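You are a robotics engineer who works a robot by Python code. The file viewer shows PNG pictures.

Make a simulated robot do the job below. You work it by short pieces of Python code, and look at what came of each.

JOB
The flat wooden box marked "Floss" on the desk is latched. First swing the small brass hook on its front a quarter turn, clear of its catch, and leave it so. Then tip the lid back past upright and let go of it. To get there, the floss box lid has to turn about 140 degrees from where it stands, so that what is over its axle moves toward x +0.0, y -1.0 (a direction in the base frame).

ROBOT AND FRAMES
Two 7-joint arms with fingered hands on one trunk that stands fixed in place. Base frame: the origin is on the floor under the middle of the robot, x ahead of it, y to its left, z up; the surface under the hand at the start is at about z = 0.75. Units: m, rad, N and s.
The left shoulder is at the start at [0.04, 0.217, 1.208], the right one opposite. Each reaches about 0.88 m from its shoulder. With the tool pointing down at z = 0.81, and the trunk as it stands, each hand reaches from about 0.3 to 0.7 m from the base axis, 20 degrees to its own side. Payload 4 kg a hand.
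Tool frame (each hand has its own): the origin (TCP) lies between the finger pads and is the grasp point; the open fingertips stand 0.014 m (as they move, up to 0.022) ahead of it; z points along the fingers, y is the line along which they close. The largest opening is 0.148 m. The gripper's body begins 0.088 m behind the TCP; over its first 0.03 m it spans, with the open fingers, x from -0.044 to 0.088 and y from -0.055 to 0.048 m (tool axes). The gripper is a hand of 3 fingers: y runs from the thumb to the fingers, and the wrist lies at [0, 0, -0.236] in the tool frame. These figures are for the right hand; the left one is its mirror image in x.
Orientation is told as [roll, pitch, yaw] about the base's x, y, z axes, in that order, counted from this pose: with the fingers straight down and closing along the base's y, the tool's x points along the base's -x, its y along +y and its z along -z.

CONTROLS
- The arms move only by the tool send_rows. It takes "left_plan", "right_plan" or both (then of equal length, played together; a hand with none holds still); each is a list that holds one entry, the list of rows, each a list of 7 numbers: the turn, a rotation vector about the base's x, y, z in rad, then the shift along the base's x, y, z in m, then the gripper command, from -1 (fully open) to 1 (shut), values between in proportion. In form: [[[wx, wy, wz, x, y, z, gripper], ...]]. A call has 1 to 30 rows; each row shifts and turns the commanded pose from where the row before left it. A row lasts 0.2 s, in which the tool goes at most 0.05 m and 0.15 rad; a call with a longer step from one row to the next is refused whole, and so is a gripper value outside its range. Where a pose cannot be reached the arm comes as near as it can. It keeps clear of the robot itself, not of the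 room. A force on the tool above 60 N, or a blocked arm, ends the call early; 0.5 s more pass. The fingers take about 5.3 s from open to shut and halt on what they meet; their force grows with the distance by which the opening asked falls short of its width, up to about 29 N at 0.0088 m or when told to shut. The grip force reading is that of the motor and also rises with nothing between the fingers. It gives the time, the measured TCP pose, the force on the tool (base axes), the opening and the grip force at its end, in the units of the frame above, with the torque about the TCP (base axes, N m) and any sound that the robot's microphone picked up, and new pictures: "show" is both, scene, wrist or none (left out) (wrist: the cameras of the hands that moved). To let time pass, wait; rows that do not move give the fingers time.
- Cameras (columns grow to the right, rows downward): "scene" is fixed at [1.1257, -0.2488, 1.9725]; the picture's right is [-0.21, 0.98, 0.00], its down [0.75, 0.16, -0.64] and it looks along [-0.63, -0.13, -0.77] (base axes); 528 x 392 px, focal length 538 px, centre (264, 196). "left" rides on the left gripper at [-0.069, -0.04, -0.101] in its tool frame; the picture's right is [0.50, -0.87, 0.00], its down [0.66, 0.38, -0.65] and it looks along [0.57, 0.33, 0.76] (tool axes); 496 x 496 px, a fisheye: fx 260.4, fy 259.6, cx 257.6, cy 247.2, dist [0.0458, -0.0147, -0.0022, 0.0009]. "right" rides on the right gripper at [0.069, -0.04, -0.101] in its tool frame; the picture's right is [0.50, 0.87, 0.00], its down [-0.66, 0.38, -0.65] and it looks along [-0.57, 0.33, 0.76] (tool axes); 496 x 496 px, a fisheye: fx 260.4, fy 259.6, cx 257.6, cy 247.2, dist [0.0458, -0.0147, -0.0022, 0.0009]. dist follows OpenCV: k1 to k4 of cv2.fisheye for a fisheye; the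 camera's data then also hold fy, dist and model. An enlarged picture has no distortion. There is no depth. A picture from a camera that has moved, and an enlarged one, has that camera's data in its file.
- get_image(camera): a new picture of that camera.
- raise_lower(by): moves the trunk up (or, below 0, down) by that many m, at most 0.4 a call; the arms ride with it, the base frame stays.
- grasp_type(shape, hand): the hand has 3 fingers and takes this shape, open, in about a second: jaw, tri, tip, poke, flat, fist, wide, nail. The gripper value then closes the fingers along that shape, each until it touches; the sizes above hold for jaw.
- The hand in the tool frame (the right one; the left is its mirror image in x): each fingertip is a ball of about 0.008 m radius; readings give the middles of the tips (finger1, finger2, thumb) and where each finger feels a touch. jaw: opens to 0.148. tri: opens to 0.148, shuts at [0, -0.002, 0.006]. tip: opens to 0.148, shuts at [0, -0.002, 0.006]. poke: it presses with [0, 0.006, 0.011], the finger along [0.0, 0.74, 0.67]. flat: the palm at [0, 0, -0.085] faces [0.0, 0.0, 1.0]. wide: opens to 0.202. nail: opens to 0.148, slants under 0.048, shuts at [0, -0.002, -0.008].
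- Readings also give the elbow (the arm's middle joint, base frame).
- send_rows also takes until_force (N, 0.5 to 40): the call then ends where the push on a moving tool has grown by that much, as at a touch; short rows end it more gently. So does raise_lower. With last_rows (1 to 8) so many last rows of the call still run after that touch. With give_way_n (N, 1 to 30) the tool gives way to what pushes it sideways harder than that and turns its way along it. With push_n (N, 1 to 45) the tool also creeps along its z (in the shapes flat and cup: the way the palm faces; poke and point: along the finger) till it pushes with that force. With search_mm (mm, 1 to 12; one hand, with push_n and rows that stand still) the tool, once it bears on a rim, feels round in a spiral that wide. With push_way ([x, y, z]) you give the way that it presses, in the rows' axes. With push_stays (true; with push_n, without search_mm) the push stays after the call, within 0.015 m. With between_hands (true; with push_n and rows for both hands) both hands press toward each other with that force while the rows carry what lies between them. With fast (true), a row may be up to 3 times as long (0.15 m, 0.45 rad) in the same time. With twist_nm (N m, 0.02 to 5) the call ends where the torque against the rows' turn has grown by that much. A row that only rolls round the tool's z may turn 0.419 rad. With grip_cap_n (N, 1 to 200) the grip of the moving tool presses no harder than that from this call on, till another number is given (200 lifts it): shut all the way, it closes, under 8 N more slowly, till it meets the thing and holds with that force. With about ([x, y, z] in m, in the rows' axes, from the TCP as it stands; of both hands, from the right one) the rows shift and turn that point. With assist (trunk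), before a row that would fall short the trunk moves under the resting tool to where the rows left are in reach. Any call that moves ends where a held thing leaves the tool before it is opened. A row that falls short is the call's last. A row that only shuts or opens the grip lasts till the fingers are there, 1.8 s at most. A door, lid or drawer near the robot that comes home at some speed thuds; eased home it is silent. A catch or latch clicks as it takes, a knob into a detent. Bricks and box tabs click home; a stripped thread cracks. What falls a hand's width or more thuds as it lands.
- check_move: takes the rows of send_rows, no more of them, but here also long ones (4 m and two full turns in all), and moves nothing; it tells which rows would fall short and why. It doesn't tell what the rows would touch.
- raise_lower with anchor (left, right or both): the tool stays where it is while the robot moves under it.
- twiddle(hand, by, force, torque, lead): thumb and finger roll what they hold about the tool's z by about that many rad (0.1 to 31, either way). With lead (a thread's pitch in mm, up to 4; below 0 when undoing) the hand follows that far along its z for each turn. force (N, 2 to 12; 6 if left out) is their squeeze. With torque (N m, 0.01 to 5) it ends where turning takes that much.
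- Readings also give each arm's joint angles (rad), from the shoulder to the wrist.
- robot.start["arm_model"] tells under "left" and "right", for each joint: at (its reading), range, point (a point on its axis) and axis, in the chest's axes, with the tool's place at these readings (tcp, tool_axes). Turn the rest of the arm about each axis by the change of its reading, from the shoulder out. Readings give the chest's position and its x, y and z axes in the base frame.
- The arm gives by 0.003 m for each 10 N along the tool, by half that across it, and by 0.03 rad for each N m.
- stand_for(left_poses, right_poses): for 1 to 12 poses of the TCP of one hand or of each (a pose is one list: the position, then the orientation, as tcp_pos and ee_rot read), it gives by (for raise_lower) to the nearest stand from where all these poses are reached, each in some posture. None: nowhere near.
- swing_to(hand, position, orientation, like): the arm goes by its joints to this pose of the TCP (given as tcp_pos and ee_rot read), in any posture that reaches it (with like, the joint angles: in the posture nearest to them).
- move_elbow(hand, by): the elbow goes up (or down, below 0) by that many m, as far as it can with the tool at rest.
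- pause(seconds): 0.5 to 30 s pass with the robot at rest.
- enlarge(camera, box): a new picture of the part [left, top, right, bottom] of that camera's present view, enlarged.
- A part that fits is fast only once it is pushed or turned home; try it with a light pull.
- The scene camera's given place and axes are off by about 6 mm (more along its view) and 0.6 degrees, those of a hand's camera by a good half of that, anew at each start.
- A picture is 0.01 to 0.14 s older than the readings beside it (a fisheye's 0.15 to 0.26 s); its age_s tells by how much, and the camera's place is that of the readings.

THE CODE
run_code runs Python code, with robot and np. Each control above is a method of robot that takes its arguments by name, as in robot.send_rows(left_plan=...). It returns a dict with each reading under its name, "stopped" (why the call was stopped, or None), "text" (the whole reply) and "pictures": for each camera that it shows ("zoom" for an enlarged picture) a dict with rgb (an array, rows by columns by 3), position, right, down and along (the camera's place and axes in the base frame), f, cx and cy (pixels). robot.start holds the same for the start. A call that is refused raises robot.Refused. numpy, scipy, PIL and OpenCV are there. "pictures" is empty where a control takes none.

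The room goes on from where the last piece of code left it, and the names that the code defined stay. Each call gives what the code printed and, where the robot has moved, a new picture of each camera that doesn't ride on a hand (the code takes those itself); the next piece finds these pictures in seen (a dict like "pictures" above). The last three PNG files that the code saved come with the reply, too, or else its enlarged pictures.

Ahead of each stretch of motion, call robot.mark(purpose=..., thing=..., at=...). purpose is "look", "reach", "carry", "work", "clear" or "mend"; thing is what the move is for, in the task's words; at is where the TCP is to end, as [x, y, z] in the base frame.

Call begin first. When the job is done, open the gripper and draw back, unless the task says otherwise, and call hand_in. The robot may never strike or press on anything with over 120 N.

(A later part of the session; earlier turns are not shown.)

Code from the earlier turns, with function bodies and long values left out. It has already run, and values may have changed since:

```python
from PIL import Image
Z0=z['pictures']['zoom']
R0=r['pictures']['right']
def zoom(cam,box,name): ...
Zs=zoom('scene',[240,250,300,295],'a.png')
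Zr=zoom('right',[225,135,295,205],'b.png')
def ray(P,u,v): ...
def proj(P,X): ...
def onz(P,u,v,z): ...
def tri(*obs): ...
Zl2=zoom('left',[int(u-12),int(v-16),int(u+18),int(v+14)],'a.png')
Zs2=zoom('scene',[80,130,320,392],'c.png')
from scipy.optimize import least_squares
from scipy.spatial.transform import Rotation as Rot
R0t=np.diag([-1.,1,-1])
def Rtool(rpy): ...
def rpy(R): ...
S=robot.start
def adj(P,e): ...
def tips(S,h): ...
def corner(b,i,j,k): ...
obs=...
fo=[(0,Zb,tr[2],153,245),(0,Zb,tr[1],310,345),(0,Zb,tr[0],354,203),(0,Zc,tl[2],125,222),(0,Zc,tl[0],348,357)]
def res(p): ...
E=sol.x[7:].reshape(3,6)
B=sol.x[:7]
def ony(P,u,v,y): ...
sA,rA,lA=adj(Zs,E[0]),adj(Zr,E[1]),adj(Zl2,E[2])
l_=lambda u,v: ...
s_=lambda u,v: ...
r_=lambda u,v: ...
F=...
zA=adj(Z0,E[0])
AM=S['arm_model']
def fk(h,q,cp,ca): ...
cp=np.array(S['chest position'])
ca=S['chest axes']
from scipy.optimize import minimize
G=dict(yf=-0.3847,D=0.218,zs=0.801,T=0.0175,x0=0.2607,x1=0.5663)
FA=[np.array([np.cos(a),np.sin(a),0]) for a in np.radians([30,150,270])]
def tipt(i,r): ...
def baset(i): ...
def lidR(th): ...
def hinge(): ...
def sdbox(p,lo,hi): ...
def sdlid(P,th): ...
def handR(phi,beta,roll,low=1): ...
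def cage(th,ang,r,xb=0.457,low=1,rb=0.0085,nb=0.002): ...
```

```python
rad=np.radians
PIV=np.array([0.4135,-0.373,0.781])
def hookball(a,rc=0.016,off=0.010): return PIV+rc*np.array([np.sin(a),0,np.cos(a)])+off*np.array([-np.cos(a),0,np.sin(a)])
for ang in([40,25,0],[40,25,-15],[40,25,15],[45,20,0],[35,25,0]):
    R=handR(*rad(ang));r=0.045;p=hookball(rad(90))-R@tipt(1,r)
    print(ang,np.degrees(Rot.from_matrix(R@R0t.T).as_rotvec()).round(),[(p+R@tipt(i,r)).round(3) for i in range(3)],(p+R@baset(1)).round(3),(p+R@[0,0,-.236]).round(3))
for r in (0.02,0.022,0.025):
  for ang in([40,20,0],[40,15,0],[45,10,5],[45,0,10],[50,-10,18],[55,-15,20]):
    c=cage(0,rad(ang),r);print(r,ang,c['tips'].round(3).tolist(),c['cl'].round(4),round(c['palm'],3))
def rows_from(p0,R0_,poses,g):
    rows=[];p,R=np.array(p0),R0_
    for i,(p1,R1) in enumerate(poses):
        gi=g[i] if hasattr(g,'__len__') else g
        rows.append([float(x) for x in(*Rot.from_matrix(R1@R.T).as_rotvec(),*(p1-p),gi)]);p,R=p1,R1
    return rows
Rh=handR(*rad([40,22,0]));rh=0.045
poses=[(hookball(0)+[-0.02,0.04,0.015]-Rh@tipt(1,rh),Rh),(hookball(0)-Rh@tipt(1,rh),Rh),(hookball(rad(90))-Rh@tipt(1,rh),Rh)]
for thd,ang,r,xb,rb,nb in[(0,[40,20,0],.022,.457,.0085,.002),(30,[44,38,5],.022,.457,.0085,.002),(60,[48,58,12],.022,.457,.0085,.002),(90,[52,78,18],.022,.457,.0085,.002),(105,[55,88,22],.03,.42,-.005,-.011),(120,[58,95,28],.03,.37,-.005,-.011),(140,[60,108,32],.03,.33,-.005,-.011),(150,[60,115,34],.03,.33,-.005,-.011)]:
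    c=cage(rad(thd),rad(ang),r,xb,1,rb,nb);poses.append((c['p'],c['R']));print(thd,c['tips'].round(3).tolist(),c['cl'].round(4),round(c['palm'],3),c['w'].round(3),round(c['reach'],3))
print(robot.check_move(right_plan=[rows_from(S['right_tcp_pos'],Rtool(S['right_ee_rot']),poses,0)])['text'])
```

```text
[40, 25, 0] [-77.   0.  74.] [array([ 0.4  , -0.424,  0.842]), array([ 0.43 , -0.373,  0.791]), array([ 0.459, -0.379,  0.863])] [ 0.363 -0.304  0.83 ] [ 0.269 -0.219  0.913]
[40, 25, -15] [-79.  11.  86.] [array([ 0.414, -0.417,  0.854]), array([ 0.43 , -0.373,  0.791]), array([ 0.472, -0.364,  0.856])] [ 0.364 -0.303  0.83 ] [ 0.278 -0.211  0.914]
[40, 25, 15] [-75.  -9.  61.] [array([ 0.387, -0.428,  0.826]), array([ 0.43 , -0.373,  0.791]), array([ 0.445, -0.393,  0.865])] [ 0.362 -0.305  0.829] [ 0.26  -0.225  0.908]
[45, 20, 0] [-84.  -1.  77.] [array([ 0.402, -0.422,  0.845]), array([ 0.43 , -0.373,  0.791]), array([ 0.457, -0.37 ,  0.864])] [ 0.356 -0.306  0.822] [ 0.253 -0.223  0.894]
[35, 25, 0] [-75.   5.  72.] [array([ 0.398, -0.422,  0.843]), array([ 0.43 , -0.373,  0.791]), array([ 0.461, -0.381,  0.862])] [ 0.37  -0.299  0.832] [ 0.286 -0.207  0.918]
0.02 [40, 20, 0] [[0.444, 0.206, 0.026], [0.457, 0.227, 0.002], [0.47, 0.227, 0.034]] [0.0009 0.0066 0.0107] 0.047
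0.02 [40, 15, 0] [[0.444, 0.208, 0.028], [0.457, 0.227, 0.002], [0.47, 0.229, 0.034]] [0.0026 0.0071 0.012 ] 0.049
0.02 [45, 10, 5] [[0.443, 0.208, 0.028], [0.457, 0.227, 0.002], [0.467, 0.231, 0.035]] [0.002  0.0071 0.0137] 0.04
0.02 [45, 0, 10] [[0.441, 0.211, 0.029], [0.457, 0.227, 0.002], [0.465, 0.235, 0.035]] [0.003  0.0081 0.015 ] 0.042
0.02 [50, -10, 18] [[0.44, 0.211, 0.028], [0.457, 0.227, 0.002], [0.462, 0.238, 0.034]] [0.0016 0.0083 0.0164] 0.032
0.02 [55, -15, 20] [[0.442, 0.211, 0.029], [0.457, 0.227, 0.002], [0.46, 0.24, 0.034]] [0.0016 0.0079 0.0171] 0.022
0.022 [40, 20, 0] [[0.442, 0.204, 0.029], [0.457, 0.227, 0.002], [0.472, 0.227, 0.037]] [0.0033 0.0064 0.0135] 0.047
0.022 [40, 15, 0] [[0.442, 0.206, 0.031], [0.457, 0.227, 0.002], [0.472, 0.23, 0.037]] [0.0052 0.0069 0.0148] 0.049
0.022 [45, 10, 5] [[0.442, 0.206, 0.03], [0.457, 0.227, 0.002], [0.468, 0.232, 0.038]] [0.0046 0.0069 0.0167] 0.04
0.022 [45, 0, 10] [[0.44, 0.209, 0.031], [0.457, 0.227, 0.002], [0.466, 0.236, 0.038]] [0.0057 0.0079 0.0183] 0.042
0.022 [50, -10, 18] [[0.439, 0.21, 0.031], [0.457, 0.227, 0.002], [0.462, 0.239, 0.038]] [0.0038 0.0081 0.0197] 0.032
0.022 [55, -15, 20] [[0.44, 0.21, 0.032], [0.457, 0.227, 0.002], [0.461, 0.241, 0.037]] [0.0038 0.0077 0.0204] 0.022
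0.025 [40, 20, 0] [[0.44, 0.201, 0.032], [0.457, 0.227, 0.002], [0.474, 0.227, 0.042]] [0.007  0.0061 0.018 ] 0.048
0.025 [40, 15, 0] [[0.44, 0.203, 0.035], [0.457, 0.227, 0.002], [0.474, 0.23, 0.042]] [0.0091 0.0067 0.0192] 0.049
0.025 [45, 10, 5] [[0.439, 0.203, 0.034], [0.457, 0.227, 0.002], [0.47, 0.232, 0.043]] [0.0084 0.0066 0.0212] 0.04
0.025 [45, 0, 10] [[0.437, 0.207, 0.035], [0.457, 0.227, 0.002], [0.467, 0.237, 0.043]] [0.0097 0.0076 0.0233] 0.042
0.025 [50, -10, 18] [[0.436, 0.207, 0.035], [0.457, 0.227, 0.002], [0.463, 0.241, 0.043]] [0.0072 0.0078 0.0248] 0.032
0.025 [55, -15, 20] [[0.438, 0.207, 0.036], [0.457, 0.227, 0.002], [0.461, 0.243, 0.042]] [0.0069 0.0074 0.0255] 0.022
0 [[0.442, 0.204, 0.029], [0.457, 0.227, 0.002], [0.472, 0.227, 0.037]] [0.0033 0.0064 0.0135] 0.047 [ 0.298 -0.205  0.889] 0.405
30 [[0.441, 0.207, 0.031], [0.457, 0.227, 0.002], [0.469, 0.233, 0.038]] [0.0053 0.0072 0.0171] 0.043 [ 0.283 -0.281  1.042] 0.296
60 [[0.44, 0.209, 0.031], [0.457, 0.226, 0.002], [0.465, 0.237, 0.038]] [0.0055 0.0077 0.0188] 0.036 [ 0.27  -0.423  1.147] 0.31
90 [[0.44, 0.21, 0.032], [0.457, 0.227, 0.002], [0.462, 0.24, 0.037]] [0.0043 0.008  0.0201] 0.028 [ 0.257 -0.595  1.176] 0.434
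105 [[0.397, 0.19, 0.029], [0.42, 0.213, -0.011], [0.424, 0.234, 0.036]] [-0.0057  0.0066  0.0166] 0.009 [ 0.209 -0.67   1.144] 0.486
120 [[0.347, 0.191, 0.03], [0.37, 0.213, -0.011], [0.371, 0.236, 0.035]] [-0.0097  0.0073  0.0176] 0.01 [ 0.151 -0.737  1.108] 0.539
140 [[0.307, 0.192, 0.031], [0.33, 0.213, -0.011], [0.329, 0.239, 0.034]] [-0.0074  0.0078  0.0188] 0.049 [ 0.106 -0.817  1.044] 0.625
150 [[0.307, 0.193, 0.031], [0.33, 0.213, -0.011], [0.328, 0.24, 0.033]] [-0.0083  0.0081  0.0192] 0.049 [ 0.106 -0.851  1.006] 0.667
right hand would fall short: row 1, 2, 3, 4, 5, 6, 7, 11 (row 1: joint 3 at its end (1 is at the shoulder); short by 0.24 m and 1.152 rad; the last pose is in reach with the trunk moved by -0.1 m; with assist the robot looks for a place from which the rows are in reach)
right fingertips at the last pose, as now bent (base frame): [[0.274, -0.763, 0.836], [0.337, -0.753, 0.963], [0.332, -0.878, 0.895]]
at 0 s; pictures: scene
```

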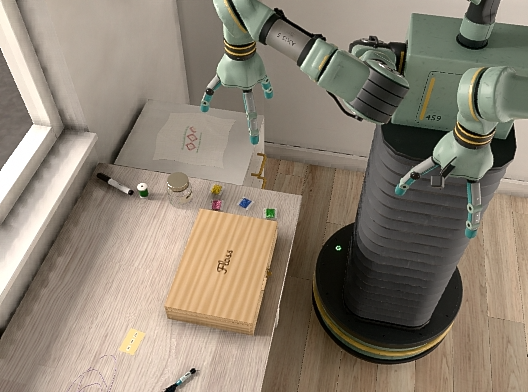

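```python
def mkfk(h):
    m=AM[h];Pn=np.array(m['point']);A=np.array(m['axis']);A/=np.linalg.norm(A,axis=1)[:,None];at=np.array(m['at'])
    K=np.array([[[0,-a[2],a[1]],[a[2],0,-a[0]],[-a[1],a[0],0]] for a in A]);K2=K@K;tcp=np.array(m['tcp']);TA=np.array(m['tool_axes']).T;C=np.array(ca).T
    def f(q,dz=0):
        R=C.copy();t=cp+[0,0,dz];pts=[];ax=[]
        for i in range(7):
            pts.append(R@Pn[i]+t);ax.append(R@A[i]);d=q[i]-at[i]
            Ri=np.eye(3)+np.sin(d)*K[i]+(1-np.cos(d))*K2[i];t=t+R@(Pn[i]-Ri@Pn[i]);R=R@Ri
        p=R@tcp+t;pts=np.array(pts);ax=np.array(ax)
        return p,R@TA,pts,np.r_[np.cross(ax,p-pts).T,ax.T]
    return f
FK={h:mkfk(h) for h in('left','right')};LIM=np.array(AM['right']['range'])
def ik(h,q,p,R,dz=0,n=60):
    q=np.array(q,float)
    for i in range(n):
        p1,R1,pts,J=FK[h](q,dz);e=np.r_[p-p1,Rot.from_matrix(R@R1.T).as_rotvec()]
        if np.linalg.norm(e)<1e-4:break
        dq=J.T@np.linalg.solve(J@J.T+1e-4*np.eye(6),e);dq*=min(1,0.4/np.abs(dq).max());q=np.clip(q+dq,LIM[:,0],LIM[:,1])
    return q,np.linalg.norm(e),pts
rng=np.random.default_rng(0)
def allik(h,p,R,dz=0,N=150):
    out=[]
    for k in range(N):
        q,e,pts=ik(h,rng.uniform(LIM[:,0],LIM[:,1]),p,R,dz)
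        if e<1e-3 and all(np.abs(q-o[0]).max()>0.45 for o in out): out.append((q,pts[3]))
    return sorted(out,key=lambda o:(o[0][5]>0,o[1][2]))
for i in(0,4,5,6,9):
    print('pose',i)
    for q,el in allik('right',*poses[i]):
        if q[5]>0: print('  ',q.round(2),el.round(2))
```

```text
pose 0
   [-0.31 -0.02 -0.15  2.25  1.67  1.35 -0.2 ] [-0.04 -0.2   0.85]
   [-0.31 -0.4   0.16  2.25  1.9   0.84 -0.33] [-0.04 -0.08  0.88]
   [-0.03  0.55 -0.76  2.25  1.34  2.32 -0.26] [ 0.05 -0.39  0.88]
   [ 0.2   0.69 -1.08  2.25  1.03  2.86 -0.5 ] [ 0.11 -0.43  0.92]
pose 4
   [ 0.06  0.04  0.24  2.39  2.24  1.69 -0.68] [ 0.09 -0.24  0.85]
   [ 0.2   0.89 -0.54  2.39  2.11  2.23  0.08] [ 0.11 -0.49  0.98]
   [ 1.26  1.12 -1.92  2.39  2.3   2.36  0.74] [ 0.21 -0.53  1.14]
   [ 1.73  0.92 -2.57  2.39  2.5   2.28  1.2 ] [ 0.28 -0.5   1.22]
pose 5
   [ 0.4   0.25  0.71  2.35  2.45  2.39 -1.05] [ 0.2  -0.33  0.9 ]
   [ 0.71 -0.02  0.99  2.35  2.14  2.47 -1.65] [ 0.29 -0.24  0.94]
   [ 1.13 -0.19  1.4   2.35  2.01  2.29 -2.1 ] [ 0.37 -0.18  1.06]
   [ 1.73 -0.12  1.96  2.35  2.08  1.84 -2.55] [ 0.4  -0.2   1.25]
   [ 2.18  0.2   2.38  2.35  2.29  1.42 -3.  ] [ 0.34 -0.31  1.39]
   [-0.48  2.26 -0.37  2.35  2.83  1.11  2.26] [ 0.17 -0.51  1.39]
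   [2.35 0.4  2.54 2.35 2.44 1.26 3.  ] [ 0.29 -0.38  1.42]
pose 6
   [ 0.51  0.56  0.96  1.87  2.81  2.43 -0.89] [ 0.2  -0.43  0.96]
   [ 0.16  0.79  0.81  1.87 -2.86  1.92 -0.24] [ 0.1  -0.49  0.97]
   [ 0.76  0.42  1.11  1.87  2.22  2.79 -1.51] [ 0.27 -0.39  0.98]
   [ 2.97  2.14 -2.38  1.87 -2.51  1.5   0.15] [ 0.03 -0.54  1.03]
   [-0.35  1.09  0.78  1.87 -2.4   1.33  0.3 ] [ 0.01 -0.55  1.06]
   [ 1.26  0.28  1.45  1.87  1.61  2.74 -2.16] [ 0.37 -0.35  1.11]
   [ 2.35  1.9  -2.19  1.87 -2.22  1.    0.54] [-0.02 -0.57  1.13]
   [-1.15  1.3   1.17  1.87 -2.14  0.83  0.67] [-0.02 -0.58  1.17]
   [ 1.81  1.83 -1.84  1.87 -2.11  0.76  0.73] [-0.02 -0.58  1.18]
   [ 1.64  0.29  1.72  1.87  1.61  2.23 -2.19] [ 0.38 -0.35  1.23]
   [ 0.86  1.84 -1.18  1.87 -2.06  0.42  1.04] [-0.01 -0.58  1.26]
   [ 0.26  1.97 -0.84  1.87 -2.66  0.14  1.95] [ 0.03 -0.56  1.33]
   [ 0.1   2.04 -0.79  1.87  2.64  0.13  3.  ] [ 0.05 -0.55  1.35]
   [ 2.09  0.42  2.03  1.87  1.63  1.59 -2.23] [ 0.33 -0.39  1.36]
   [ 0.04  2.06 -0.78  1.87  2.38  0.16 -3.  ] [ 0.05 -0.55  1.36]
   [ 2.97  0.96  2.38  1.87  1.89  0.36 -2.5 ] [ 0.09 -0.53  1.39]
   [-0.64  2.49 -0.88  1.87  1.68  0.99 -2.28] [ 0.22 -0.46  1.42]
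pose 9
   [ 0.22  0.99  1.4   0.7  -2.86  2.13 -0.79] [ 0.08 -0.54  1.04]
   [-0.03  1.03  1.17  0.7  -2.3   1.88 -0.6 ] [ 0.05 -0.54  1.04]
   [ 0.56  0.99  1.73  0.7   2.62  2.39 -1.15] [ 0.13 -0.54  1.06]
   [-0.24  1.09  0.97  0.7  -1.83  1.67 -0.51] [ 0.02 -0.55  1.06]
   [ 2.8   2.02 -2.27  0.7  -1.61  1.58 -0.5 ] [ 0.01 -0.56  1.07]
   [ 0.91  1.05  2.07  0.7   1.91  2.4  -1.43] [ 0.16 -0.55  1.1 ]
   [ 2.52  1.91 -2.51  0.7  -1.01  1.38 -0.56] [-0.   -0.57  1.11]
   [ 1.28  1.18  2.41  0.7   1.39  2.12 -1.46] [ 0.15 -0.56  1.15]
   [-0.98  1.4   0.37  0.7  -0.28  1.3  -0.79] [ 0.01 -0.58  1.16]
   [ 1.46  1.6  -2.57  0.7   0.25  1.39 -1.02] [ 0.04 -0.58  1.18]
   [ 0.96  1.59 -2.11  0.7   0.3   1.41 -1.05] [ 0.05 -0.58  1.18]
   [ 0.42  1.58 -1.59  0.7   0.32  1.42 -1.06] [ 0.05 -0.58  1.18]
   [ 2.92  1.55  2.15  0.7   0.35  1.43 -1.07] [ 0.05 -0.58  1.19]
   [-1.15  1.66 -0.3   0.7   0.57  1.52 -1.18] [ 0.07 -0.58  1.19]
at 0 s; pictures: none, as the robot has not moved
```

```python
sS=np.linspace(0,1,22)[:,None];rS=np.linspace(0.008,0.011,22);aa=np.linspace(0,2*np.pi,16);ring=np.c_[0.05*np.cos(aa),0.05*np.sin(aa),np.full(16,-0.088)]
def geo(p,R,th,r):
    Pf=np.array([p+(tipt(i,r)*(1-sS)+baset(i)*sS)@R.T for i in range(3)])
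    sd=sdlid(Pf,th)-rS
    tp=(Pf[:,0]-hinge())@lidR(th)
    palm=min(sdlid(p+ring@R.T,th).min(),sdlid(p+R@np.array([0.069,-0.04,-0.101]),th)-0.022)
    return tp,sd,palm,Pf
pos=lambda x:np.maximum(x,0)
KF=[('h',0,.045),('h',90,.045)]+[('l',t,.022) for t in(0,20,40,60,80)]+[('s',100,.025),('s',120,.033),('s',145,.033)]
def kres(q,kf,low,k,dz):
    ty,t,r=kf;p,R,pts,J=FK['right'](q,dz);o=[]
    o+=list(2*pos(LIM[:,0]+0.35-q))+list(2*pos(q-LIM[:,1]+0.35))+[2*pos(abs(q[5])-2.1),2*pos(0.7-q[3]),20*pos(pts[3][1]+0.30),20*pos(0.89-pts[3][2])]
    th=0 if ty=='h' else rad(t);tp,sd,palm,Pf=geo(p,R,th,r);oth=[i for i in range(3) if i!=low]
    d=Pf[low,-1]-Pf[low,0];d/=np.linalg.norm(d)
    if ty=='h':
        o+=list(200*(Pf[low,0]-hookball(rad(t))))+list(100*pos(0.008-sd[oth].min(1)))+[5*pos(0.25-d[2]),5*pos(d[0]+0.2),5*pos(0.6-d[1])]
    elif ty=='l':
        o+=list(200*(tp[low]-[0.457,0.2265,0.002]))+list(100*pos(0.003-sd[oth].min(1)))+[100*pos(0.005-sd[low,3:].min()),100*pos(0.026-tp[k,2]),100*pos(tp[k,1]-0.207)*(t>=70),5*pos(0.15-d[2])]
    else:
        o+=[100*(sd[k].min()-0.0005),100*pos(tp[k,1]-(0.203 if t>100 else 0.207)),100*pos(0.025-tp[k,2]),100*pos(tp[low,1]-(0.215 if t>100 else 0.227)),100*pos(tp[low,2]-0.002),100*pos(0.29-tp[k,0]),100*pos(0.01-palm)]+list(100*pos(0.001-sd.min(1)))
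        if t<=100:o+=[100*(tp[low,0]-0.457)]
    return np.array(o),p,R
def opt(low,k,dz,Q0):
    q0=np.array(S['right_joint angles']);n=len(KF)
    def f(x):
        Q=x.reshape(n,7);return np.concatenate([kres(Q[i],KF[i],low,k,dz)[0] for i in range(n)]+[0.1*(Q[0]-q0),np.diff(Q,axis=0).ravel()])
    def jac(x):
        Q=x.reshape(n,7);bl=[]
        for i in range(n):
            r0=kres(Q[i],KF[i],low,k,dz)[0];Jb=np.zeros((len(r0),7*n))
            for j in range(7):
                q=Q[i].copy();q[j]+=1e-5;Jb[:,7*i+j]=(kres(q,KF[i],low,k,dz)[0]-r0)/1e-5
            bl.append(Jb)
        I=np.eye(7*n);return np.vstack(bl+[0.1*I[:7],I[7:]-I[:-7]])
    s=least_squares(f,np.array(Q0).ravel(),jac,max_nfev=120);return s.cost,s.x.reshape(n,7)
def angs(R,low):
    z=R[:,2];phi=np.arcsin(z[0]);be=np.arctan2(-z[2],-z[1]);return np.degrees([phi,be,Rot.from_matrix(handR(phi,be,0,low).T@R).as_rotvec()[2]])
import time
RES={}
for low in(1,0):
  k=(low-1)%3
  for dz in(0,):
    t0=time.time();q=np.array([0,0.6,-0.6,2.1,1.5,1.8,-0.2 if low==1 else -2.2]);Q0=[]
    for ty,t,r in KF:
        if ty=='h':R=handR(*rad([35,20,0]),low);p=hookball(rad(t))-R@tipt(low,r)
        else:c=cage(rad(t),rad([35+t/6,15+t*.62,t/5]),r,0.457-max(t-100,0)*0.003,low);p,R=c['p'],c['R']
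        q,e,_=ik('right',q,p,R,dz);Q0.append(q)
    c,Q=opt(low,k,dz,Q0);RES[low,dz]=Q;print('low',low,'dz',dz,'cost',c,time.time()-t0)
    for q,kf in zip(Q,KF):
        p,R,pts,_=FK['right'](q,dz);tp,sd,palm,_=geo(p,R,rad(kf[1])*(kf[0]!='h'),kf[2]);print(kf,q.round(2),angs(R,low).round(),pts[3].round(2),tp[k].round(3),tp[low].round(3))
```

```text
low 1 dz 0 cost 2.766201199622625 0.6043455600738525
('h', 0, 0.045) [-0.08  0.56 -0.61  2.16  1.56  2.03 -0.17] [41. 21. -7.] [ 0.04 -0.4   0.89] [0.38  0.186 0.056] [ 0.404  0.23  -0.004]
('h', 90, 0.045) [-0.    0.56 -0.62  2.09  1.63  2.02 -0.16] [40. 22. -7.] [ 0.06 -0.4   0.89] [0.406 0.185 0.049] [ 0.429  0.23  -0.01 ]
('l', 0, 0.022) [ 0.08  0.53 -0.59  2.03  1.75  2.02 -0.17] [38. 28. -9.] [ 0.09 -0.39  0.89] [0.446 0.203 0.03 ] [0.457 0.226 0.002]
('l', 20, 0.022) [ 0.06  0.53 -0.38  2.27  1.84  2.07 -0.25] [40. 30.  2.] [ 0.09 -0.39  0.89] [0.442 0.208 0.031] [0.457 0.226 0.002]
('l', 40, 0.022) [ 0.08  0.57 -0.05  2.43  2.15  2.12 -0.31] [43. 37. 10.] [ 0.09 -0.41  0.9 ] [0.439 0.211 0.032] [0.457 0.226 0.002]
('l', 60, 0.022) [ 0.16  0.58  0.35  2.39  2.52  2.17 -0.39] [44. 46. 17.] [ 0.11 -0.43  0.92] [0.437 0.214 0.032] [0.457 0.226 0.002]
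('l', 80, 0.022) [ 0.37  0.47  0.78  2.17  2.7   2.27 -0.61] [48. 57. 30.] [ 0.17 -0.4   0.92] [0.435 0.211 0.03 ] [0.457 0.226 0.003]
('s', 100, 0.025) [ 0.6   0.49  1.04  1.84  2.68  2.31 -0.84] [50. 65. 37.] [ 0.23 -0.41  0.96] [0.432 0.21  0.035] [0.457 0.225 0.003]
('s', 120, 0.033) [ 0.86  0.6   1.32  1.34  2.56  2.22 -1.05] [54. 77. 39.] [ 0.26 -0.45  1.03] [0.433 0.203 0.046] [0.464 0.221 0.002]
('s', 145, 0.033) [ 0.84  0.98  1.86  0.66  2.33  2.12 -1.42] [58. 97. 24.] [ 0.17 -0.54  1.08] [0.345 0.205 0.044] [ 0.37   0.206 -0.007]
low 0 dz 0 cost 2.9970828204009012 1.1846072673797607
('h', 0, 0.045) [-0.24  0.68 -0.62  2.1   1.62  1.81 -2.65] [46. 21. 71.] [-0.01 -0.43  0.92] [ 0.351  0.183 -0.037] [ 0.404  0.23  -0.004]
('h', 90, 0.045) [-0.12  0.76 -0.75  2.04  1.67  1.81 -2.66] [50. 21. 65.] [ 0.03 -0.45  0.93] [ 0.379  0.177 -0.038] [ 0.43  0.23 -0.01]
('l', 0, 0.022) [ 0.29  1.22 -1.32  1.95  1.73  1.14 -2.9 ] [ 78.  98. -75.] [ 0.09 -0.55  1.06] [0.462 0.197 0.025] [0.457 0.227 0.002]
('l', 20, 0.022) [ 0.63  1.4  -1.58  2.19  1.95  1.21 -2.76] [ 76.  82. -43.] [ 0.09 -0.57  1.13] [0.459 0.198 0.026] [0.457 0.227 0.002]
('l', 40, 0.022) [ 0.88  1.56 -1.69  2.3   2.14  1.19 -2.54] [74. 62. -7.] [ 0.06 -0.58  1.18] [0.453 0.201 0.029] [0.457 0.227 0.002]
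('l', 60, 0.022) [ 1.    1.73 -1.66  2.25  2.31  0.9  -2.24] [73. 57.  9.] [ 0.01 -0.58  1.22] [0.45  0.205 0.033] [0.457 0.227 0.002]
('l', 80, 0.022) [ 1.06  1.84 -1.58  2.05  2.49  0.48 -1.79] [70. 64. 19.] [-0.02 -0.58  1.24] [0.447 0.207 0.033] [0.457 0.226 0.002]
('s', 100, 0.025) [ 1.18  1.83 -1.57  1.71  2.56 -0.09 -1.37] [65. 82. 13.] [-0.02 -0.58  1.23] [0.444 0.209 0.029] [ 0.457  0.225 -0.01 ]
('s', 120, 0.033) [ 1.58  1.91 -1.89  1.49  2.52 -0.45 -1.3 ] [58. 82. 13.] [-0.05 -0.57  1.2 ] [0.369 0.204 0.041] [ 0.39   0.204 -0.012]
('s', 145, 0.033) [ 2.08  2.08 -2.24  1.27  2.55 -0.59 -1.26] [58. 69. 41.] [-0.09 -0.55  1.12] [0.289 0.203 0.042] [ 0.318  0.196 -0.007]
at 0 s; pictures: none, as the robot has not moved
```

```python
Rh=handR(*rad([38,22,-7]));rh=0.045
pH=hookball(0)-Rh@tipt(1,rh);pPre=pH+[-0.02,0.035,0.04]
qPre,e,pts=ik('right',RES[1,0][0]+[0,0.05,-0.05,0,0,0,0],pPre,Rh);print(pH,pPre,qPre.round(2),e,pts[3],rpy(Rh))
q0=np.array(S['right_joint angles'])
for s in np.linspace(0,1,11):
    p,R,pts,_=FK['right'](q0+(qPre-q0)*s);print(round(s,1),p.round(3),'wr',pts[5].round(2),'el',pts[3].round(2),[(p+R@tipt(i,.082)).round(2) for i in range(3)])
print(robot.stand_for(right_poses=[list(map(float,np.r_[FK['right'](q)[0],rpy(FK['right'](q)[1])])) for q in [qPre]+list(RES[1,0])])['text'])
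```

```text
[ 0.3996 -0.3769  0.8436] [ 0.3796 -0.3419  0.8836] [-0.08  0.4  -0.57  2.31  1.38  2.17 -0.51] 2.271437758798534e-06 [ 0.0364 -0.3456  0.8643] [-1.0962  0.8685  1.074 ]
0.0 [ 0.297 -0.461  1.235] wr [ 0.3  -0.46  1.47] el [ 0.36 -0.2   1.38] [array([ 0.23, -0.42,  1.23]), array([ 0.37, -0.42,  1.23]), array([ 0.3 , -0.54,  1.23])]
0.1 [ 0.289 -0.493  1.216] wr [ 0.31 -0.45  1.45] el [ 0.39 -0.22  1.32] [array([ 0.22, -0.44,  1.21]), array([ 0.36, -0.47,  1.2 ]), array([ 0.28, -0.57,  1.23])]
0.2 [ 0.282 -0.52   1.209] wr [ 0.33 -0.43  1.42] el [ 0.4  -0.24  1.24] [array([ 0.22, -0.46,  1.19]), array([ 0.36, -0.51,  1.18]), array([ 0.26, -0.59,  1.24])]
0.3 [ 0.283 -0.54   1.21 ] wr [ 0.35 -0.41  1.39] el [ 0.4  -0.25  1.17] [array([ 0.22, -0.49,  1.19]), array([ 0.36, -0.54,  1.18]), array([ 0.26, -0.6 ,  1.26])]
0.4 [ 0.297 -0.549  1.214] wr [ 0.37 -0.38  1.35] el [ 0.39 -0.26  1.1 ] [array([ 0.23, -0.5 ,  1.18]), array([ 0.37, -0.55,  1.17]), array([ 0.28, -0.6 ,  1.28])]
0.5 [ 0.324 -0.546  1.211] wr [ 0.39 -0.34  1.3 ] el [ 0.35 -0.28  1.03] [array([ 0.25, -0.51,  1.18]), array([ 0.39, -0.55,  1.16]), array([ 0.32, -0.58,  1.28])]
0.6 [ 0.362 -0.529  1.192] wr [ 0.4  -0.3   1.23] el [ 0.31 -0.29  0.97] [array([ 0.28, -0.51,  1.17]), array([ 0.42, -0.53,  1.14]), array([ 0.38, -0.55,  1.27])]
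0.7 [ 0.4   -0.498  1.148] wr [ 0.39 -0.26  1.16] el [ 0.25 -0.31  0.92] [array([ 0.32, -0.5 ,  1.14]), array([ 0.45, -0.5 ,  1.08]), array([ 0.43, -0.5 ,  1.22])]
0.8 [ 0.425 -0.454  1.078] wr [ 0.36 -0.23  1.08] el [ 0.18 -0.32  0.89] [array([ 0.35, -0.48,  1.08]), array([ 0.46, -0.45,  1.01]), array([ 0.47, -0.45,  1.15])]
0.9 [ 0.423 -0.401  0.986] wr [ 0.31 -0.2   1.01] el [ 0.11 -0.33  0.87] [array([ 0.36, -0.44,  1.  ]), array([ 0.44, -0.39,  0.91]), array([ 0.48, -0.38,  1.04])]
1.0 [ 0.38  -0.342  0.884] wr [ 0.23 -0.17  0.95] el [ 0.04 -0.35  0.86] [array([ 0.33, -0.4 ,  0.91]), array([ 0.37, -0.32,  0.8 ]), array([ 0.44, -0.31,  0.93])]
by: None
at 0 s; pictures: scene
```

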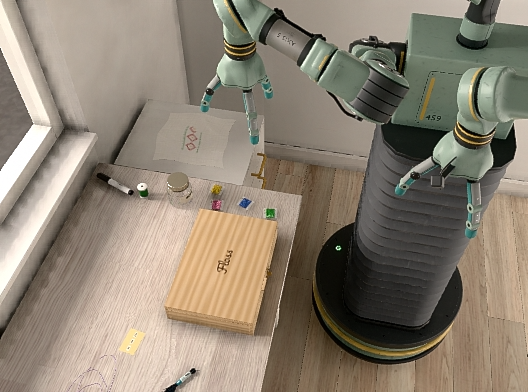

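```python
def sf(p,R): return robot.stand_for(right_poses=[list(map(float,np.r_[p,rpy(R)]))])['text']
for q,kf in zip([qPre]+list(RES[1,0]),['pre']+KF):
    p,R,pts,_=FK['right'](q);print(kf,p.round(3),pts[5].round(3),sf(p,R))
print(robot.check_move(right_plan=[rows_from(S['right_tcp_pos'],Rtool(S['right_ee_rot']),[(pPre,Rh)],0)])['text'])
```

```text
pre [ 0.38  -0.342  0.884] [ 0.234 -0.17   0.953] by: 0.0
('h', 0, 0.045) [ 0.399 -0.376  0.844] [ 0.244 -0.209  0.906] by: 0.0
('h', 90, 0.045) [ 0.425 -0.377  0.838] [ 0.272 -0.21   0.905] by: 0.0
('l', 0, 0.022) [ 0.452 -0.376  0.828] [ 0.307 -0.212  0.913] by: 0.0
('l', 20, 0.022) [ 0.449 -0.394  0.904] [ 0.296 -0.239  0.994] by: 0.0
('l', 40, 0.022) [ 0.446 -0.439  0.969] [ 0.286 -0.301  1.074] by: 0.0
('l', 60, 0.022) [ 0.444 -0.504  1.016] [ 0.28  -0.386  1.137] by: 0.0
('l', 80, 0.022) [ 0.441 -0.582  1.034] [ 0.267 -0.495  1.167] by: 0.0
('s', 100, 0.025) [ 0.438 -0.664  1.027] [ 0.257 -0.6    1.164] by: 0.0
('s', 120, 0.033) [ 0.441 -0.742  0.988] [ 0.25  -0.711  1.123] by: -0.1
('s', 145, 0.033) [ 0.351 -0.797  0.917] [ 0.151 -0.813  1.041] by: -0.1
right hand would fall short: row 1 (row 1: the arm would meet the robot's body; short by 0.23 m and 1.204 rad; another posture of the arm reaches the last pose; with assist the robot looks for a place from which the rows are in reach)
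right fingertips at the last pose, as now bent (base frame): [[0.331, -0.401, 0.914], [0.375, -0.32, 0.806], [0.442, -0.314, 0.931]]
at 0 s; pictures: scene
```

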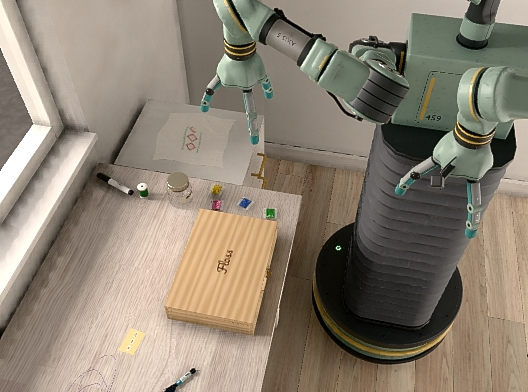

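```python
for q in RES[1,0][-2:]:
    p,R,pts,_=FK['right'](q)
    print(robot.check_move(right_plan=[rows_from(S['right_tcp_pos'],Rtool(S['right_ee_rot']),[(p,R)],0)])['text'])
for i in(7,8,9,10): print(i,sf(*poses[i]))
for thd,ang,xb in[(120,[54,77,30],.39),(140,[56,92,26],.33),(145,[56,92,30],.32)]:
    c=cage(rad(thd),rad(ang),.033,xb,1,-.01,-.008);print(thd,c['reach'],sf(c['p'],c['R']))
```

```text
every row is in reach
right fingertips at the last pose, as now bent (base frame): [[0.398, -0.744, 0.919], [0.476, -0.67, 1.013], [0.462, -0.811, 1.027]]
every row is in reach
right fingertips at the last pose, as now bent (base frame): [[0.313, -0.795, 0.846], [0.373, -0.725, 0.953], [0.381, -0.866, 0.948]]
7 by: 0.0
8 by: -0.1
9 by: -0.1
10 by: None
120 0.5058389335855121 by: 0.0
140 0.594467615379745 by: -0.1
145 0.6071406535571551 by: -0.1
at 0 s; pictures: scene
```

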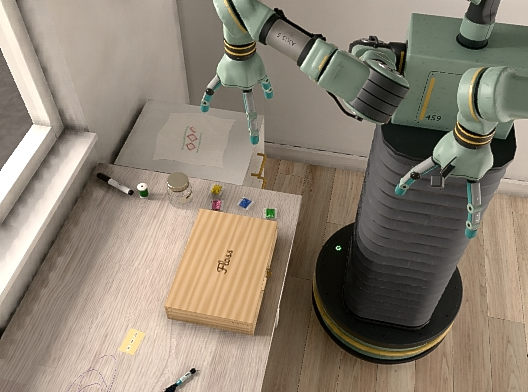

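```python
robot.mark(purpose='reach',thing='brass hook',at=[float(x) for x in pH])
s=robot.swing_to(hand='right',position=[float(x) for x in pPre],orientation=[float(x) for x in rpy(Rh)],like=[float(x) for x in qPre])
print(s['text'])
R1=robot.get_image(camera='right')['pictures']['right'];Image.fromarray(R1['rgb']).save('a.png')
def zat(cam,X,half,name,P=None):
    P=robot.get_image(camera=cam)['pictures'][cam]
    u,v=proj(P,X);return zoom(cam,[int(u-half),int(v-half),int(u+half),int(v+half)],name)
Zr3=zat('right',[0.425,-0.38,0.797],70,'b.png')
Zl3=zat('left',[0.40,-0.36,0.81],30,'c.png')
```

```text
t: 5.1
left_tcp_pos: [0.4499, -0.0437, 1.2335]
left_ee_rot: [0.001, 0.001, -0.002]
left_contact_force: [-0.8, 0.7, 0.4]
left_wrist_torque: [0.02, -0.01, 0.0]
left_gripper_width: 0.1478
left_gripper_force: 0.0
left_shape: jaw
left_fingertips: [[-0.0707, 0.0417, 0.0066], [0.0714, 0.0408, 0.0067], [-0.0003, -0.0819, 0.0063]]
left_joint angles: [2.129, 0.065, -1.541, 1.304, -1.826, 2.21, -1.052]
left_elbow: [0.3543, 0.21, 1.4032]
right_tcp_pos: [0.3808, -0.343, 0.8816]
right_ee_rot: [-1.096, 0.868, 1.07]
right_contact_force: [-0.9, 0.0, 0.0]
right_wrist_torque: [0.0, 0.0, 0.01]
right_gripper_width: 0.148
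right_gripper_force: 0.0
right_shape: jaw
right_fingertips: [[0.071, 0.0405, 0.006], [-0.0711, 0.0406, 0.0051], [0.0004, -0.0815, 0.0068]]
right_joint angles: [-0.098, 0.394, -0.553, 2.32, 1.381, 2.155, -0.504]
right_elbow: [0.0307, -0.345, 0.863]
trunk travel left (down, up): [-0.378, 0.127]
chest position: [0.0033, -0.0, 1.2071]
chest axes: [[1.0, 0.0, -0.0033], [0.0, 1.0, 0.001], [0.0033, -0.001, 1.0]]
at 5 s; pictures: scene, a.png, b.png, c.png
```

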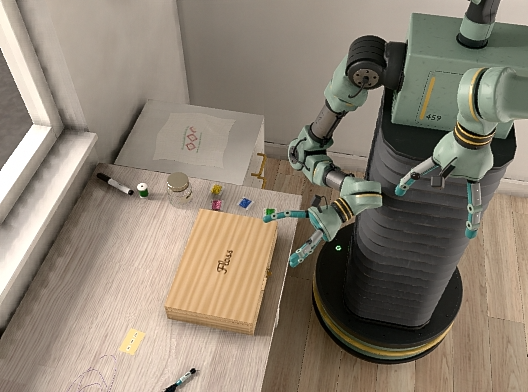

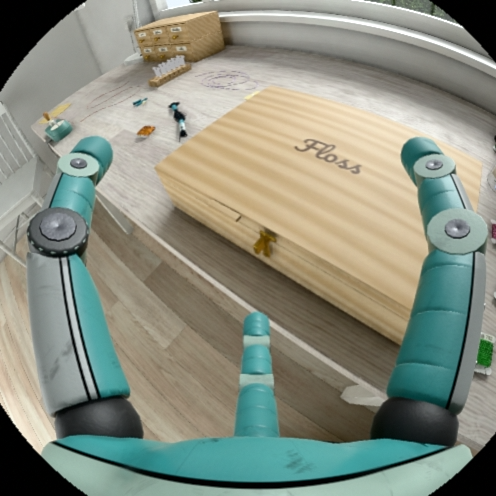

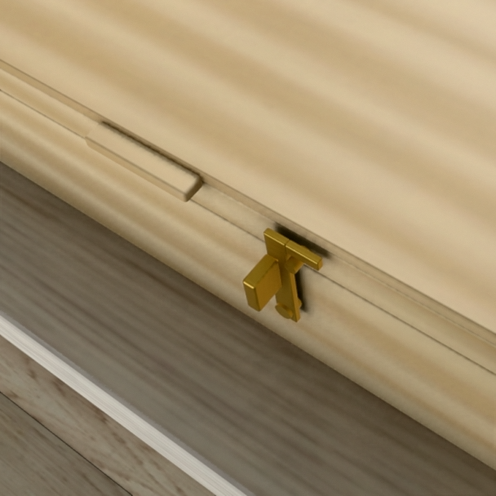

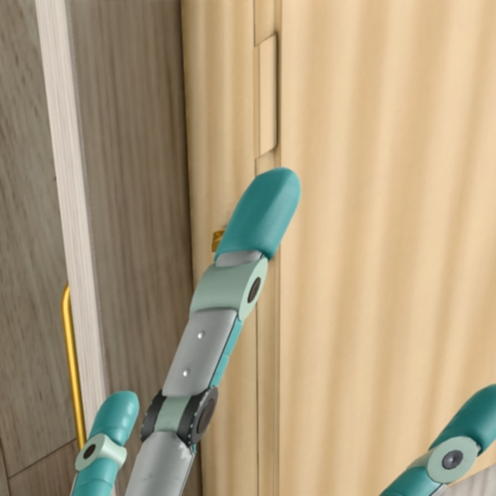

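```python
S1=s
Zr4=zoom('right',[225,195,295,265],'a.png')
Zs4=zoom('scene',[250,200,340,290],'b.png')
Zr5=zoom('right',[215,290,300,375],'c.png')
t1=tips(S1,'right');print(t1)
for X in t1: print(proj(adj(Zs4,E[0]),X),proj(adj(Zl3,E[2]),X),proj(R1,X),proj(Zr5,X))
for n in 'ab':
    im=Image.open(n+'.png');im.resize((im.width*2,im.height*2),Image.BICUBIC).save(n+'.png')
```

```text
[[ 0.333  -0.4029  0.9107]
 [ 0.3765 -0.3217  0.8025]
 [ 0.4441 -0.3176  0.9267]]
[136.922  91.679] [486.308  399.6622] [408.0057 160.5198] [1145.7156 -742.5671]
[255.3673 282.3354] [116.5272 407.3251] [257.2189 319.6099] [246.4846 160.2197]
[251.1563 262.425 ] [267.8692 195.2228] [108.3669 160.4002] [-640.1583 -742.3713]
at 5 s; pictures: c.png, a.png, b.png
```

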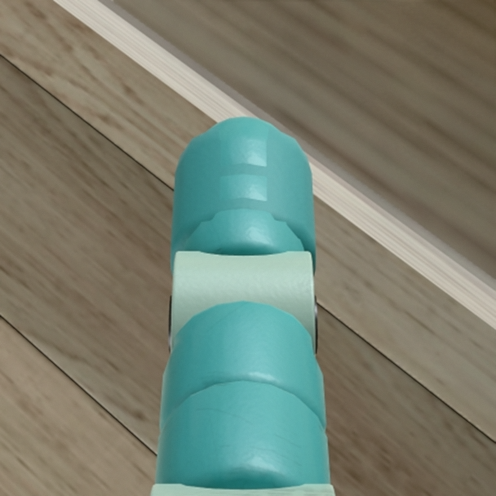

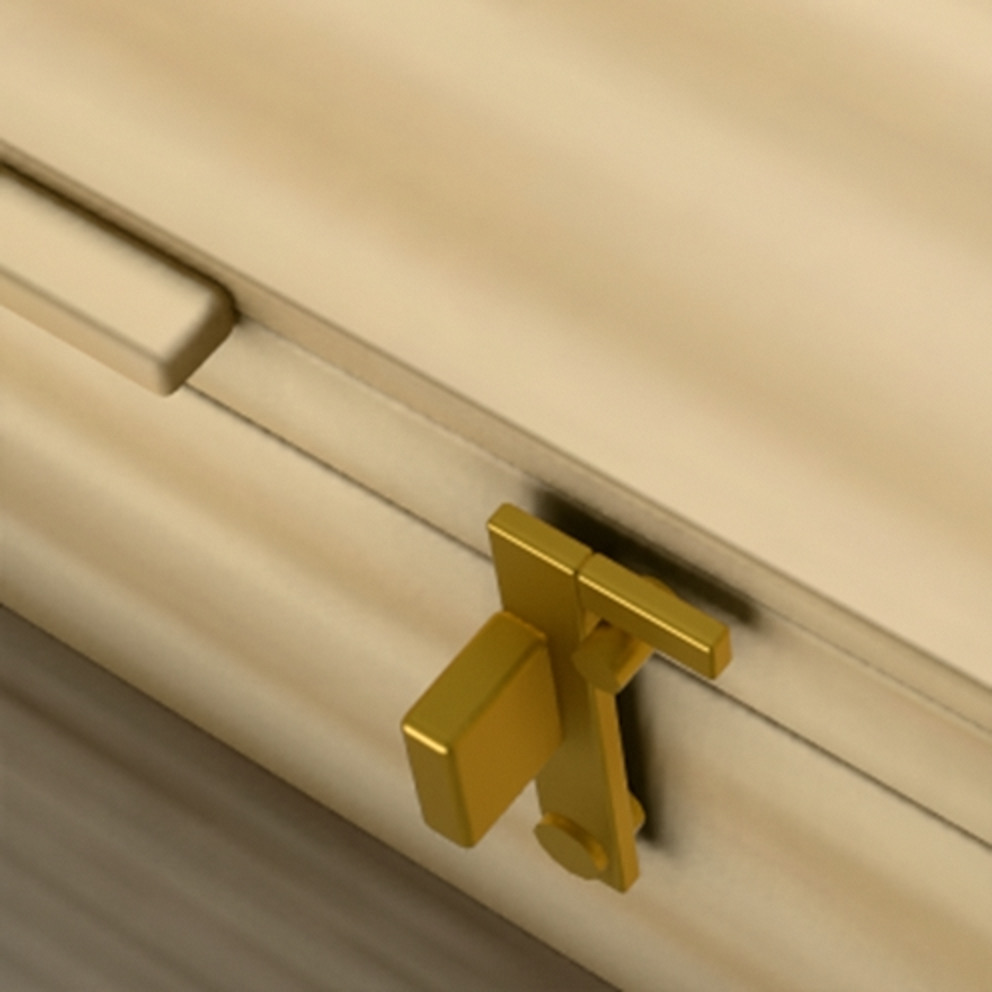

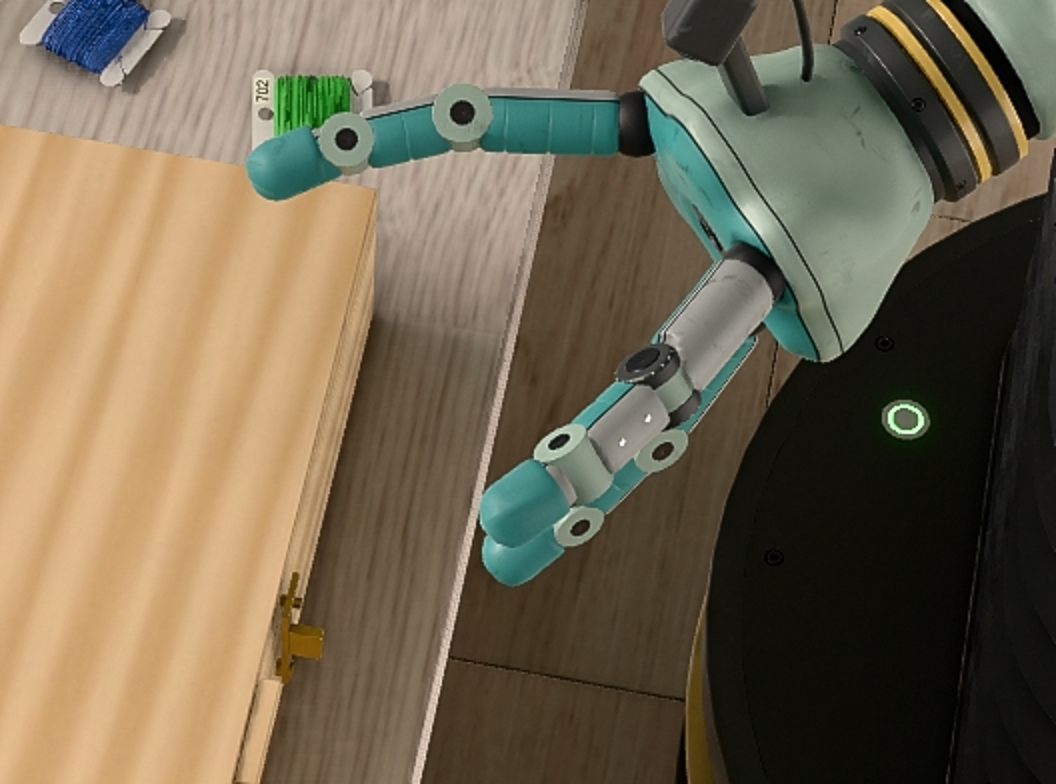

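```python
def adjc(P,e):
    C=np.c_[P['right'],P['down'],P['along']];return adj(P,np.r_[C@e[:3],C@e[3:]])
l_=lambda u,v:(2,Zl2,140+u/5,230+v/5,2); s_=lambda u,v:(0,Zs,190+u*.175,120+v*.175,1.5); r_=lambda u,v:(1,Zr,230+u/8,150+v/8,2); n_=lambda u,v:(1,Zr4,u/2,v/2,3)
F={'pad out top +x':(l_(225,378),s_(490,473),r_(490,618),n_(402,724)),'pad out top -x':(l_(228,465),s_(498,418),r_(540,545),n_(447,752)),
'pad out bot +x':(l_(88,402),s_(487,592),n_(422,822)),'pad out bot -x':(l_(92,495),r_(525,432),n_(469,849)),'pad root top +x':(l_(445,238),s_(305,445),n_(503,612)),
'plate top +x':(l_(562,198),s_(298,352),r_(285,585),n_(487,524)),'pin end':(l_(447,477),s_(370,275),n_(594,670)),'pivot':(s_(318,650),n_(566,850)),
'bar end':(l_(565,600),s_(358,100),r_(490,245),n_(713,650)),
'lip near out top':((0,Zs,236,246,2),(1,Zr,236,285,2),(2,Zl2,246,151,2),n_(160,364)),'lip near out bot':((2,Zl2,236,155,2),n_(167,398)),
'lip far out top':((0,Zs,209,350,2),(1,Zr,185,372,2),(1,Zr3,84,137,2))}
names=list(F)
obs2=obs+[(1,R1,(1,0,1),156,167),(1,R1,(1,1,1),269,85),(1,R1,(1,0,0),176,207)]
fo2=[(c,P,X,u,v,4) for c,P,X,u,v in fo]+[(0,Zs4,t1[0],137.5,85.5,3),(0,Zs4,t1[1],255.5,278.5,3),(0,Zs4,t1[2],255,258.5,3),(2,Zl3,t1[2],275,192,4),(2,Zl3,t1[1],121,409,4),(1,Zr5,t1[1],244,180,12),(1,R1,t1[0],418,155,5),(1,R1,t1[2],96,155,5)]
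def res2(p):
    b=p[:7];E=p[7:25].reshape(3,6);X=p[25:].reshape(-1,3);r=[]
    for c,P,ijk,u,v in obs2: r+=list((proj(adjc(P,E[c]),corner(b,*ijk))-[u,v])/1.0)
    for c,P,Y,u,v,w in fo2: r+=list((proj(adjc(P,E[c]),Y)-[u,v])/w)
    for n,Y in zip(names,X):
        for c,P,u,v,w in F[n]: r+=list((proj(adjc(P,E[c]),Y)-[u,v])/w)
    r+=list(E[0,:3]/[.004,.004,.01])+list(E[0,3:]/0.007)
    for c in(1,2): r+=list(E[c,:3]/[.002,.002,.005])+list(E[c,3:]/0.004)
    return np.array(r)
sol2=least_squares(res2,np.r_[B,np.zeros(18),np.tile([0.42,-0.38,0.8],len(names))])
B2=sol2.x[:7];E2=sol2.x[7:25].reshape(3,6);print(B2);print(E2);print(sol2.fun.round(1))
print(np.sqrt(np.diag(np.linalg.inv(sol2.jac.T@sol2.jac)))[[0,1,2,3,4,5,6,25,26,27]])
for n,Y in zip(names,sol2.x[25:].reshape(-1,3)):print(n,Y)
A4=adjc(Zr4,E2[1]);A2=adjc(Zl2,E2[2])
for y in(B2[1],):
    print('seam',ony(A4,350/2,478/2,y),ony(A2,238,200,y),'top',ony(A4,500/2,425/2,y),ony(A2,286,200,y),'bottom',ony(A4,300/2,792/2,y),ony(A2,116,250,y),'lip root bot',ony(A4,240/2,320/2,y))
```

```text
[ 0.4139 -0.385  -0.0007  0.3068  0.2186  0.7483  0.8152]
[[ 0.0022 -0.0029 -0.0154 -0.0047  0.0051 -0.0009]
 [ 0.0003  0.0003  0.0065  0.0009  0.0035 -0.0018]
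 [ 0.0011 -0.0014  0.0041  0.0022 -0.0007 -0.0007]]
[-0.8  0.1  0.4 -0.8 -1.3 -1.2 -0.3 -0.7 -0.1 -0.9 -1.7  0.9  0.3 -0.
  0.4  0.5 -0.7  0.8 -0.2  0.1 -0.9  1.3 -0.3  0.4 -1.4  1.1  0.8  0.3
 -0.4  1.3 -0.7 -0.7 -0.8  0.1 -1.1  0.3  1.5  0.7 -0.7 -1.3  0.5  0.3
 -0.5 -0.4 -0.4  0.   1.   0.   0.  -1.  -0.3  0.8 -0.4 -0.3 -1.4 -0.1
 -0.4  0.8 -0.4 -0.1 -0.4 -0.5 -0.8  0.3  0.8  0.1  0.1 -0.2  0.   0.1
  0.5 -0.4 -0.1 -0.   0.1 -0.3  0.5  0.   0.1 -0.4  0.1 -0.1 -0.1  0.3
 -0.1  0.1 -0.  -0.3 -0.1 -0.2  0.4 -0.2  0.  -0.1  0.  -0.3  0.  -0.2
 -0.   0.2  0.6 -0.2  0.5  0.3  0.3 -0.4 -0.1  0.1  0.3 -0.5  0.5 -0.
  0.2  0.3  0.5  0.3  0.4 -0.3  0.6 -0.   0.2  0.1  0.1 -0.6 -0.5  0.3
 -0.5  0.   0.3  0.6 -0.   0.1  0.2  0.1  0.  -0.  -0.   0.   0.6  0.1
 -0.4 -0.2  0.1 -0.2  0.6 -0.7 -1.5 -0.7  0.7 -0.1  0.1  0.1  1.3  0.2
  0.9 -0.4  0.5 -0.7  0.8  0.5 -0.2 -0.2]
[0.0006 0.0005 0.0024 0.0009 0.0006 0.0011 0.0009 0.0006 0.0005 0.0009]
pad out top +x [ 0.4167 -0.3702  0.8036]
pad out top -x [ 0.4133 -0.3702  0.8035]
pad out bot +x [ 0.417  -0.3701  0.7923]
pad out bot -x [ 0.4134 -0.3702  0.7922]
pad root top +x [ 0.4167 -0.3798  0.8032]
plate top +x [ 0.4169 -0.38    0.8119]
pin end [ 0.4081 -0.378   0.8065]
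pivot [ 0.4141 -0.3792  0.7786]
bar end [ 0.4012 -0.3802  0.8116]
lip near out top [ 0.4394 -0.3778  0.8136]
lip near out bot [ 0.4394 -0.3775  0.8106]
lip far out top [ 0.4743 -0.3778  0.8137]
seam [ 0.4335 -0.385   0.7981] [ 0.4291 -0.385   0.7977] top [ 0.4194 -0.385   0.814 ] [ 0.4263 -0.385   0.815 ] bottom [ 0.4479 -0.385   0.7461] [ 0.4268 -0.385   0.7472] lip root bot [ 0.4402 -0.385   0.8096]
at 5 s; pictures: none, as the robot has not moved
```

```python
G.update(yf=-0.385,D=0.2186,zs=0.798,T=0.017,x0=0.2605,x1=0.5673)
def sdlid(P,th):
    p=(P-hinge())@lidR(th)
    return np.minimum(sdbox(p,[G['x0'],0,0],[G['x1'],G['D'],G['T']]),sdbox(p,[0.439,0.2,0.012],[0.475,G['D']+0.0075,0.016]))
PIV=np.array([0.4143,-0.3735,0.7786])
def cur(s): return np.array(s['right_tcp_pos']),Rtool(s['right_ee_rot'])
path=[(hookball(0,.0155)-Rh@tipt(1,rh),Rh),(hookball(rad(90),.018)-Rh@tipt(1,rh),Rh)]+[FK['right'](q)[:2] for q in RES[1,0][2:]]
ck=robot.check_move(right_plan=[rows_from(pPre,Rh,path,0)])['text'];print(ck)
def brief(s):
    print('stopped',s['stopped'],'t',s['t']);print('\n'.join(l for l in s['text'].split('\n') if not l.startswith(('left_','chest axes'))));print('tips',tips(s,'right'))
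sm=lambda u:u*u*(3-2*u)
if 'every row' in ck:
    pA=hookball(0,.0155)+[-0.007,0.005,0]-Rh@tipt(1,rh)
    robot.mark(purpose='reach',thing='brass hook',at=[float(x) for x in pA])
    n=15;u=np.arange(1,n+1)/n
    s=robot.send_rows(right_plan=[rows_from(pPre,Rh,[(pPre+(pA-pPre)*sm(x),Rh) for x in u],np.minimum(-1+u*1.15,0))]);CMD=(pA,Rh);brief(s);print(pA)
    Zr6=zat('right',[0.412,-0.375,0.795],50,'a.png');Zs6=zat('scene',[0.41,-0.37,0.80],30,'b.png');Zl6=zat('left',[0.41,-0.37,0.80],18,'c.png')
```

```text
every row is in reach
right fingertips at the last pose, as now bent (base frame): [[0.313, -0.796, 0.844], [0.374, -0.726, 0.952], [0.382, -0.868, 0.946]]
stopped None t 9.9
t: 9.9
right_tcp_pos: [0.3947, -0.3726, 0.8405]
right_ee_rot: [-1.098, 0.866, 1.069]
right_contact_force: [0.5, -0.2, -0.3]
right_wrist_torque: [0.0, 0.0, -0.01]
right_gripper_width: 0.0742
right_gripper_force: 0.0
right_shape: jaw
right_fingertips: [[0.0391, 0.0224, 0.0047], [-0.0395, 0.0226, 0.0066], [0.0005, -0.0455, 0.0062]]
right_joint angles: [-0.072, 0.527, -0.604, 2.168, 1.513, 2.112, -0.244]
right_elbow: [0.0412, -0.3866, 0.8842]
right joints allow a turn about the tool's z of: [3.316, -2.618]
trunk travel left (down, up): [-0.378, 0.127]
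chest position: [0.0033, -0.0003, 1.2071]
tips [[ 0.3691 -0.4067  0.856 ]
 [ 0.3947 -0.3635  0.7954]
 [ 0.4314 -0.3603  0.8653]]
[ 0.3934 -0.3724  0.8407]
at 10 s; pictures: scene, a.png, b.png, c.png
```

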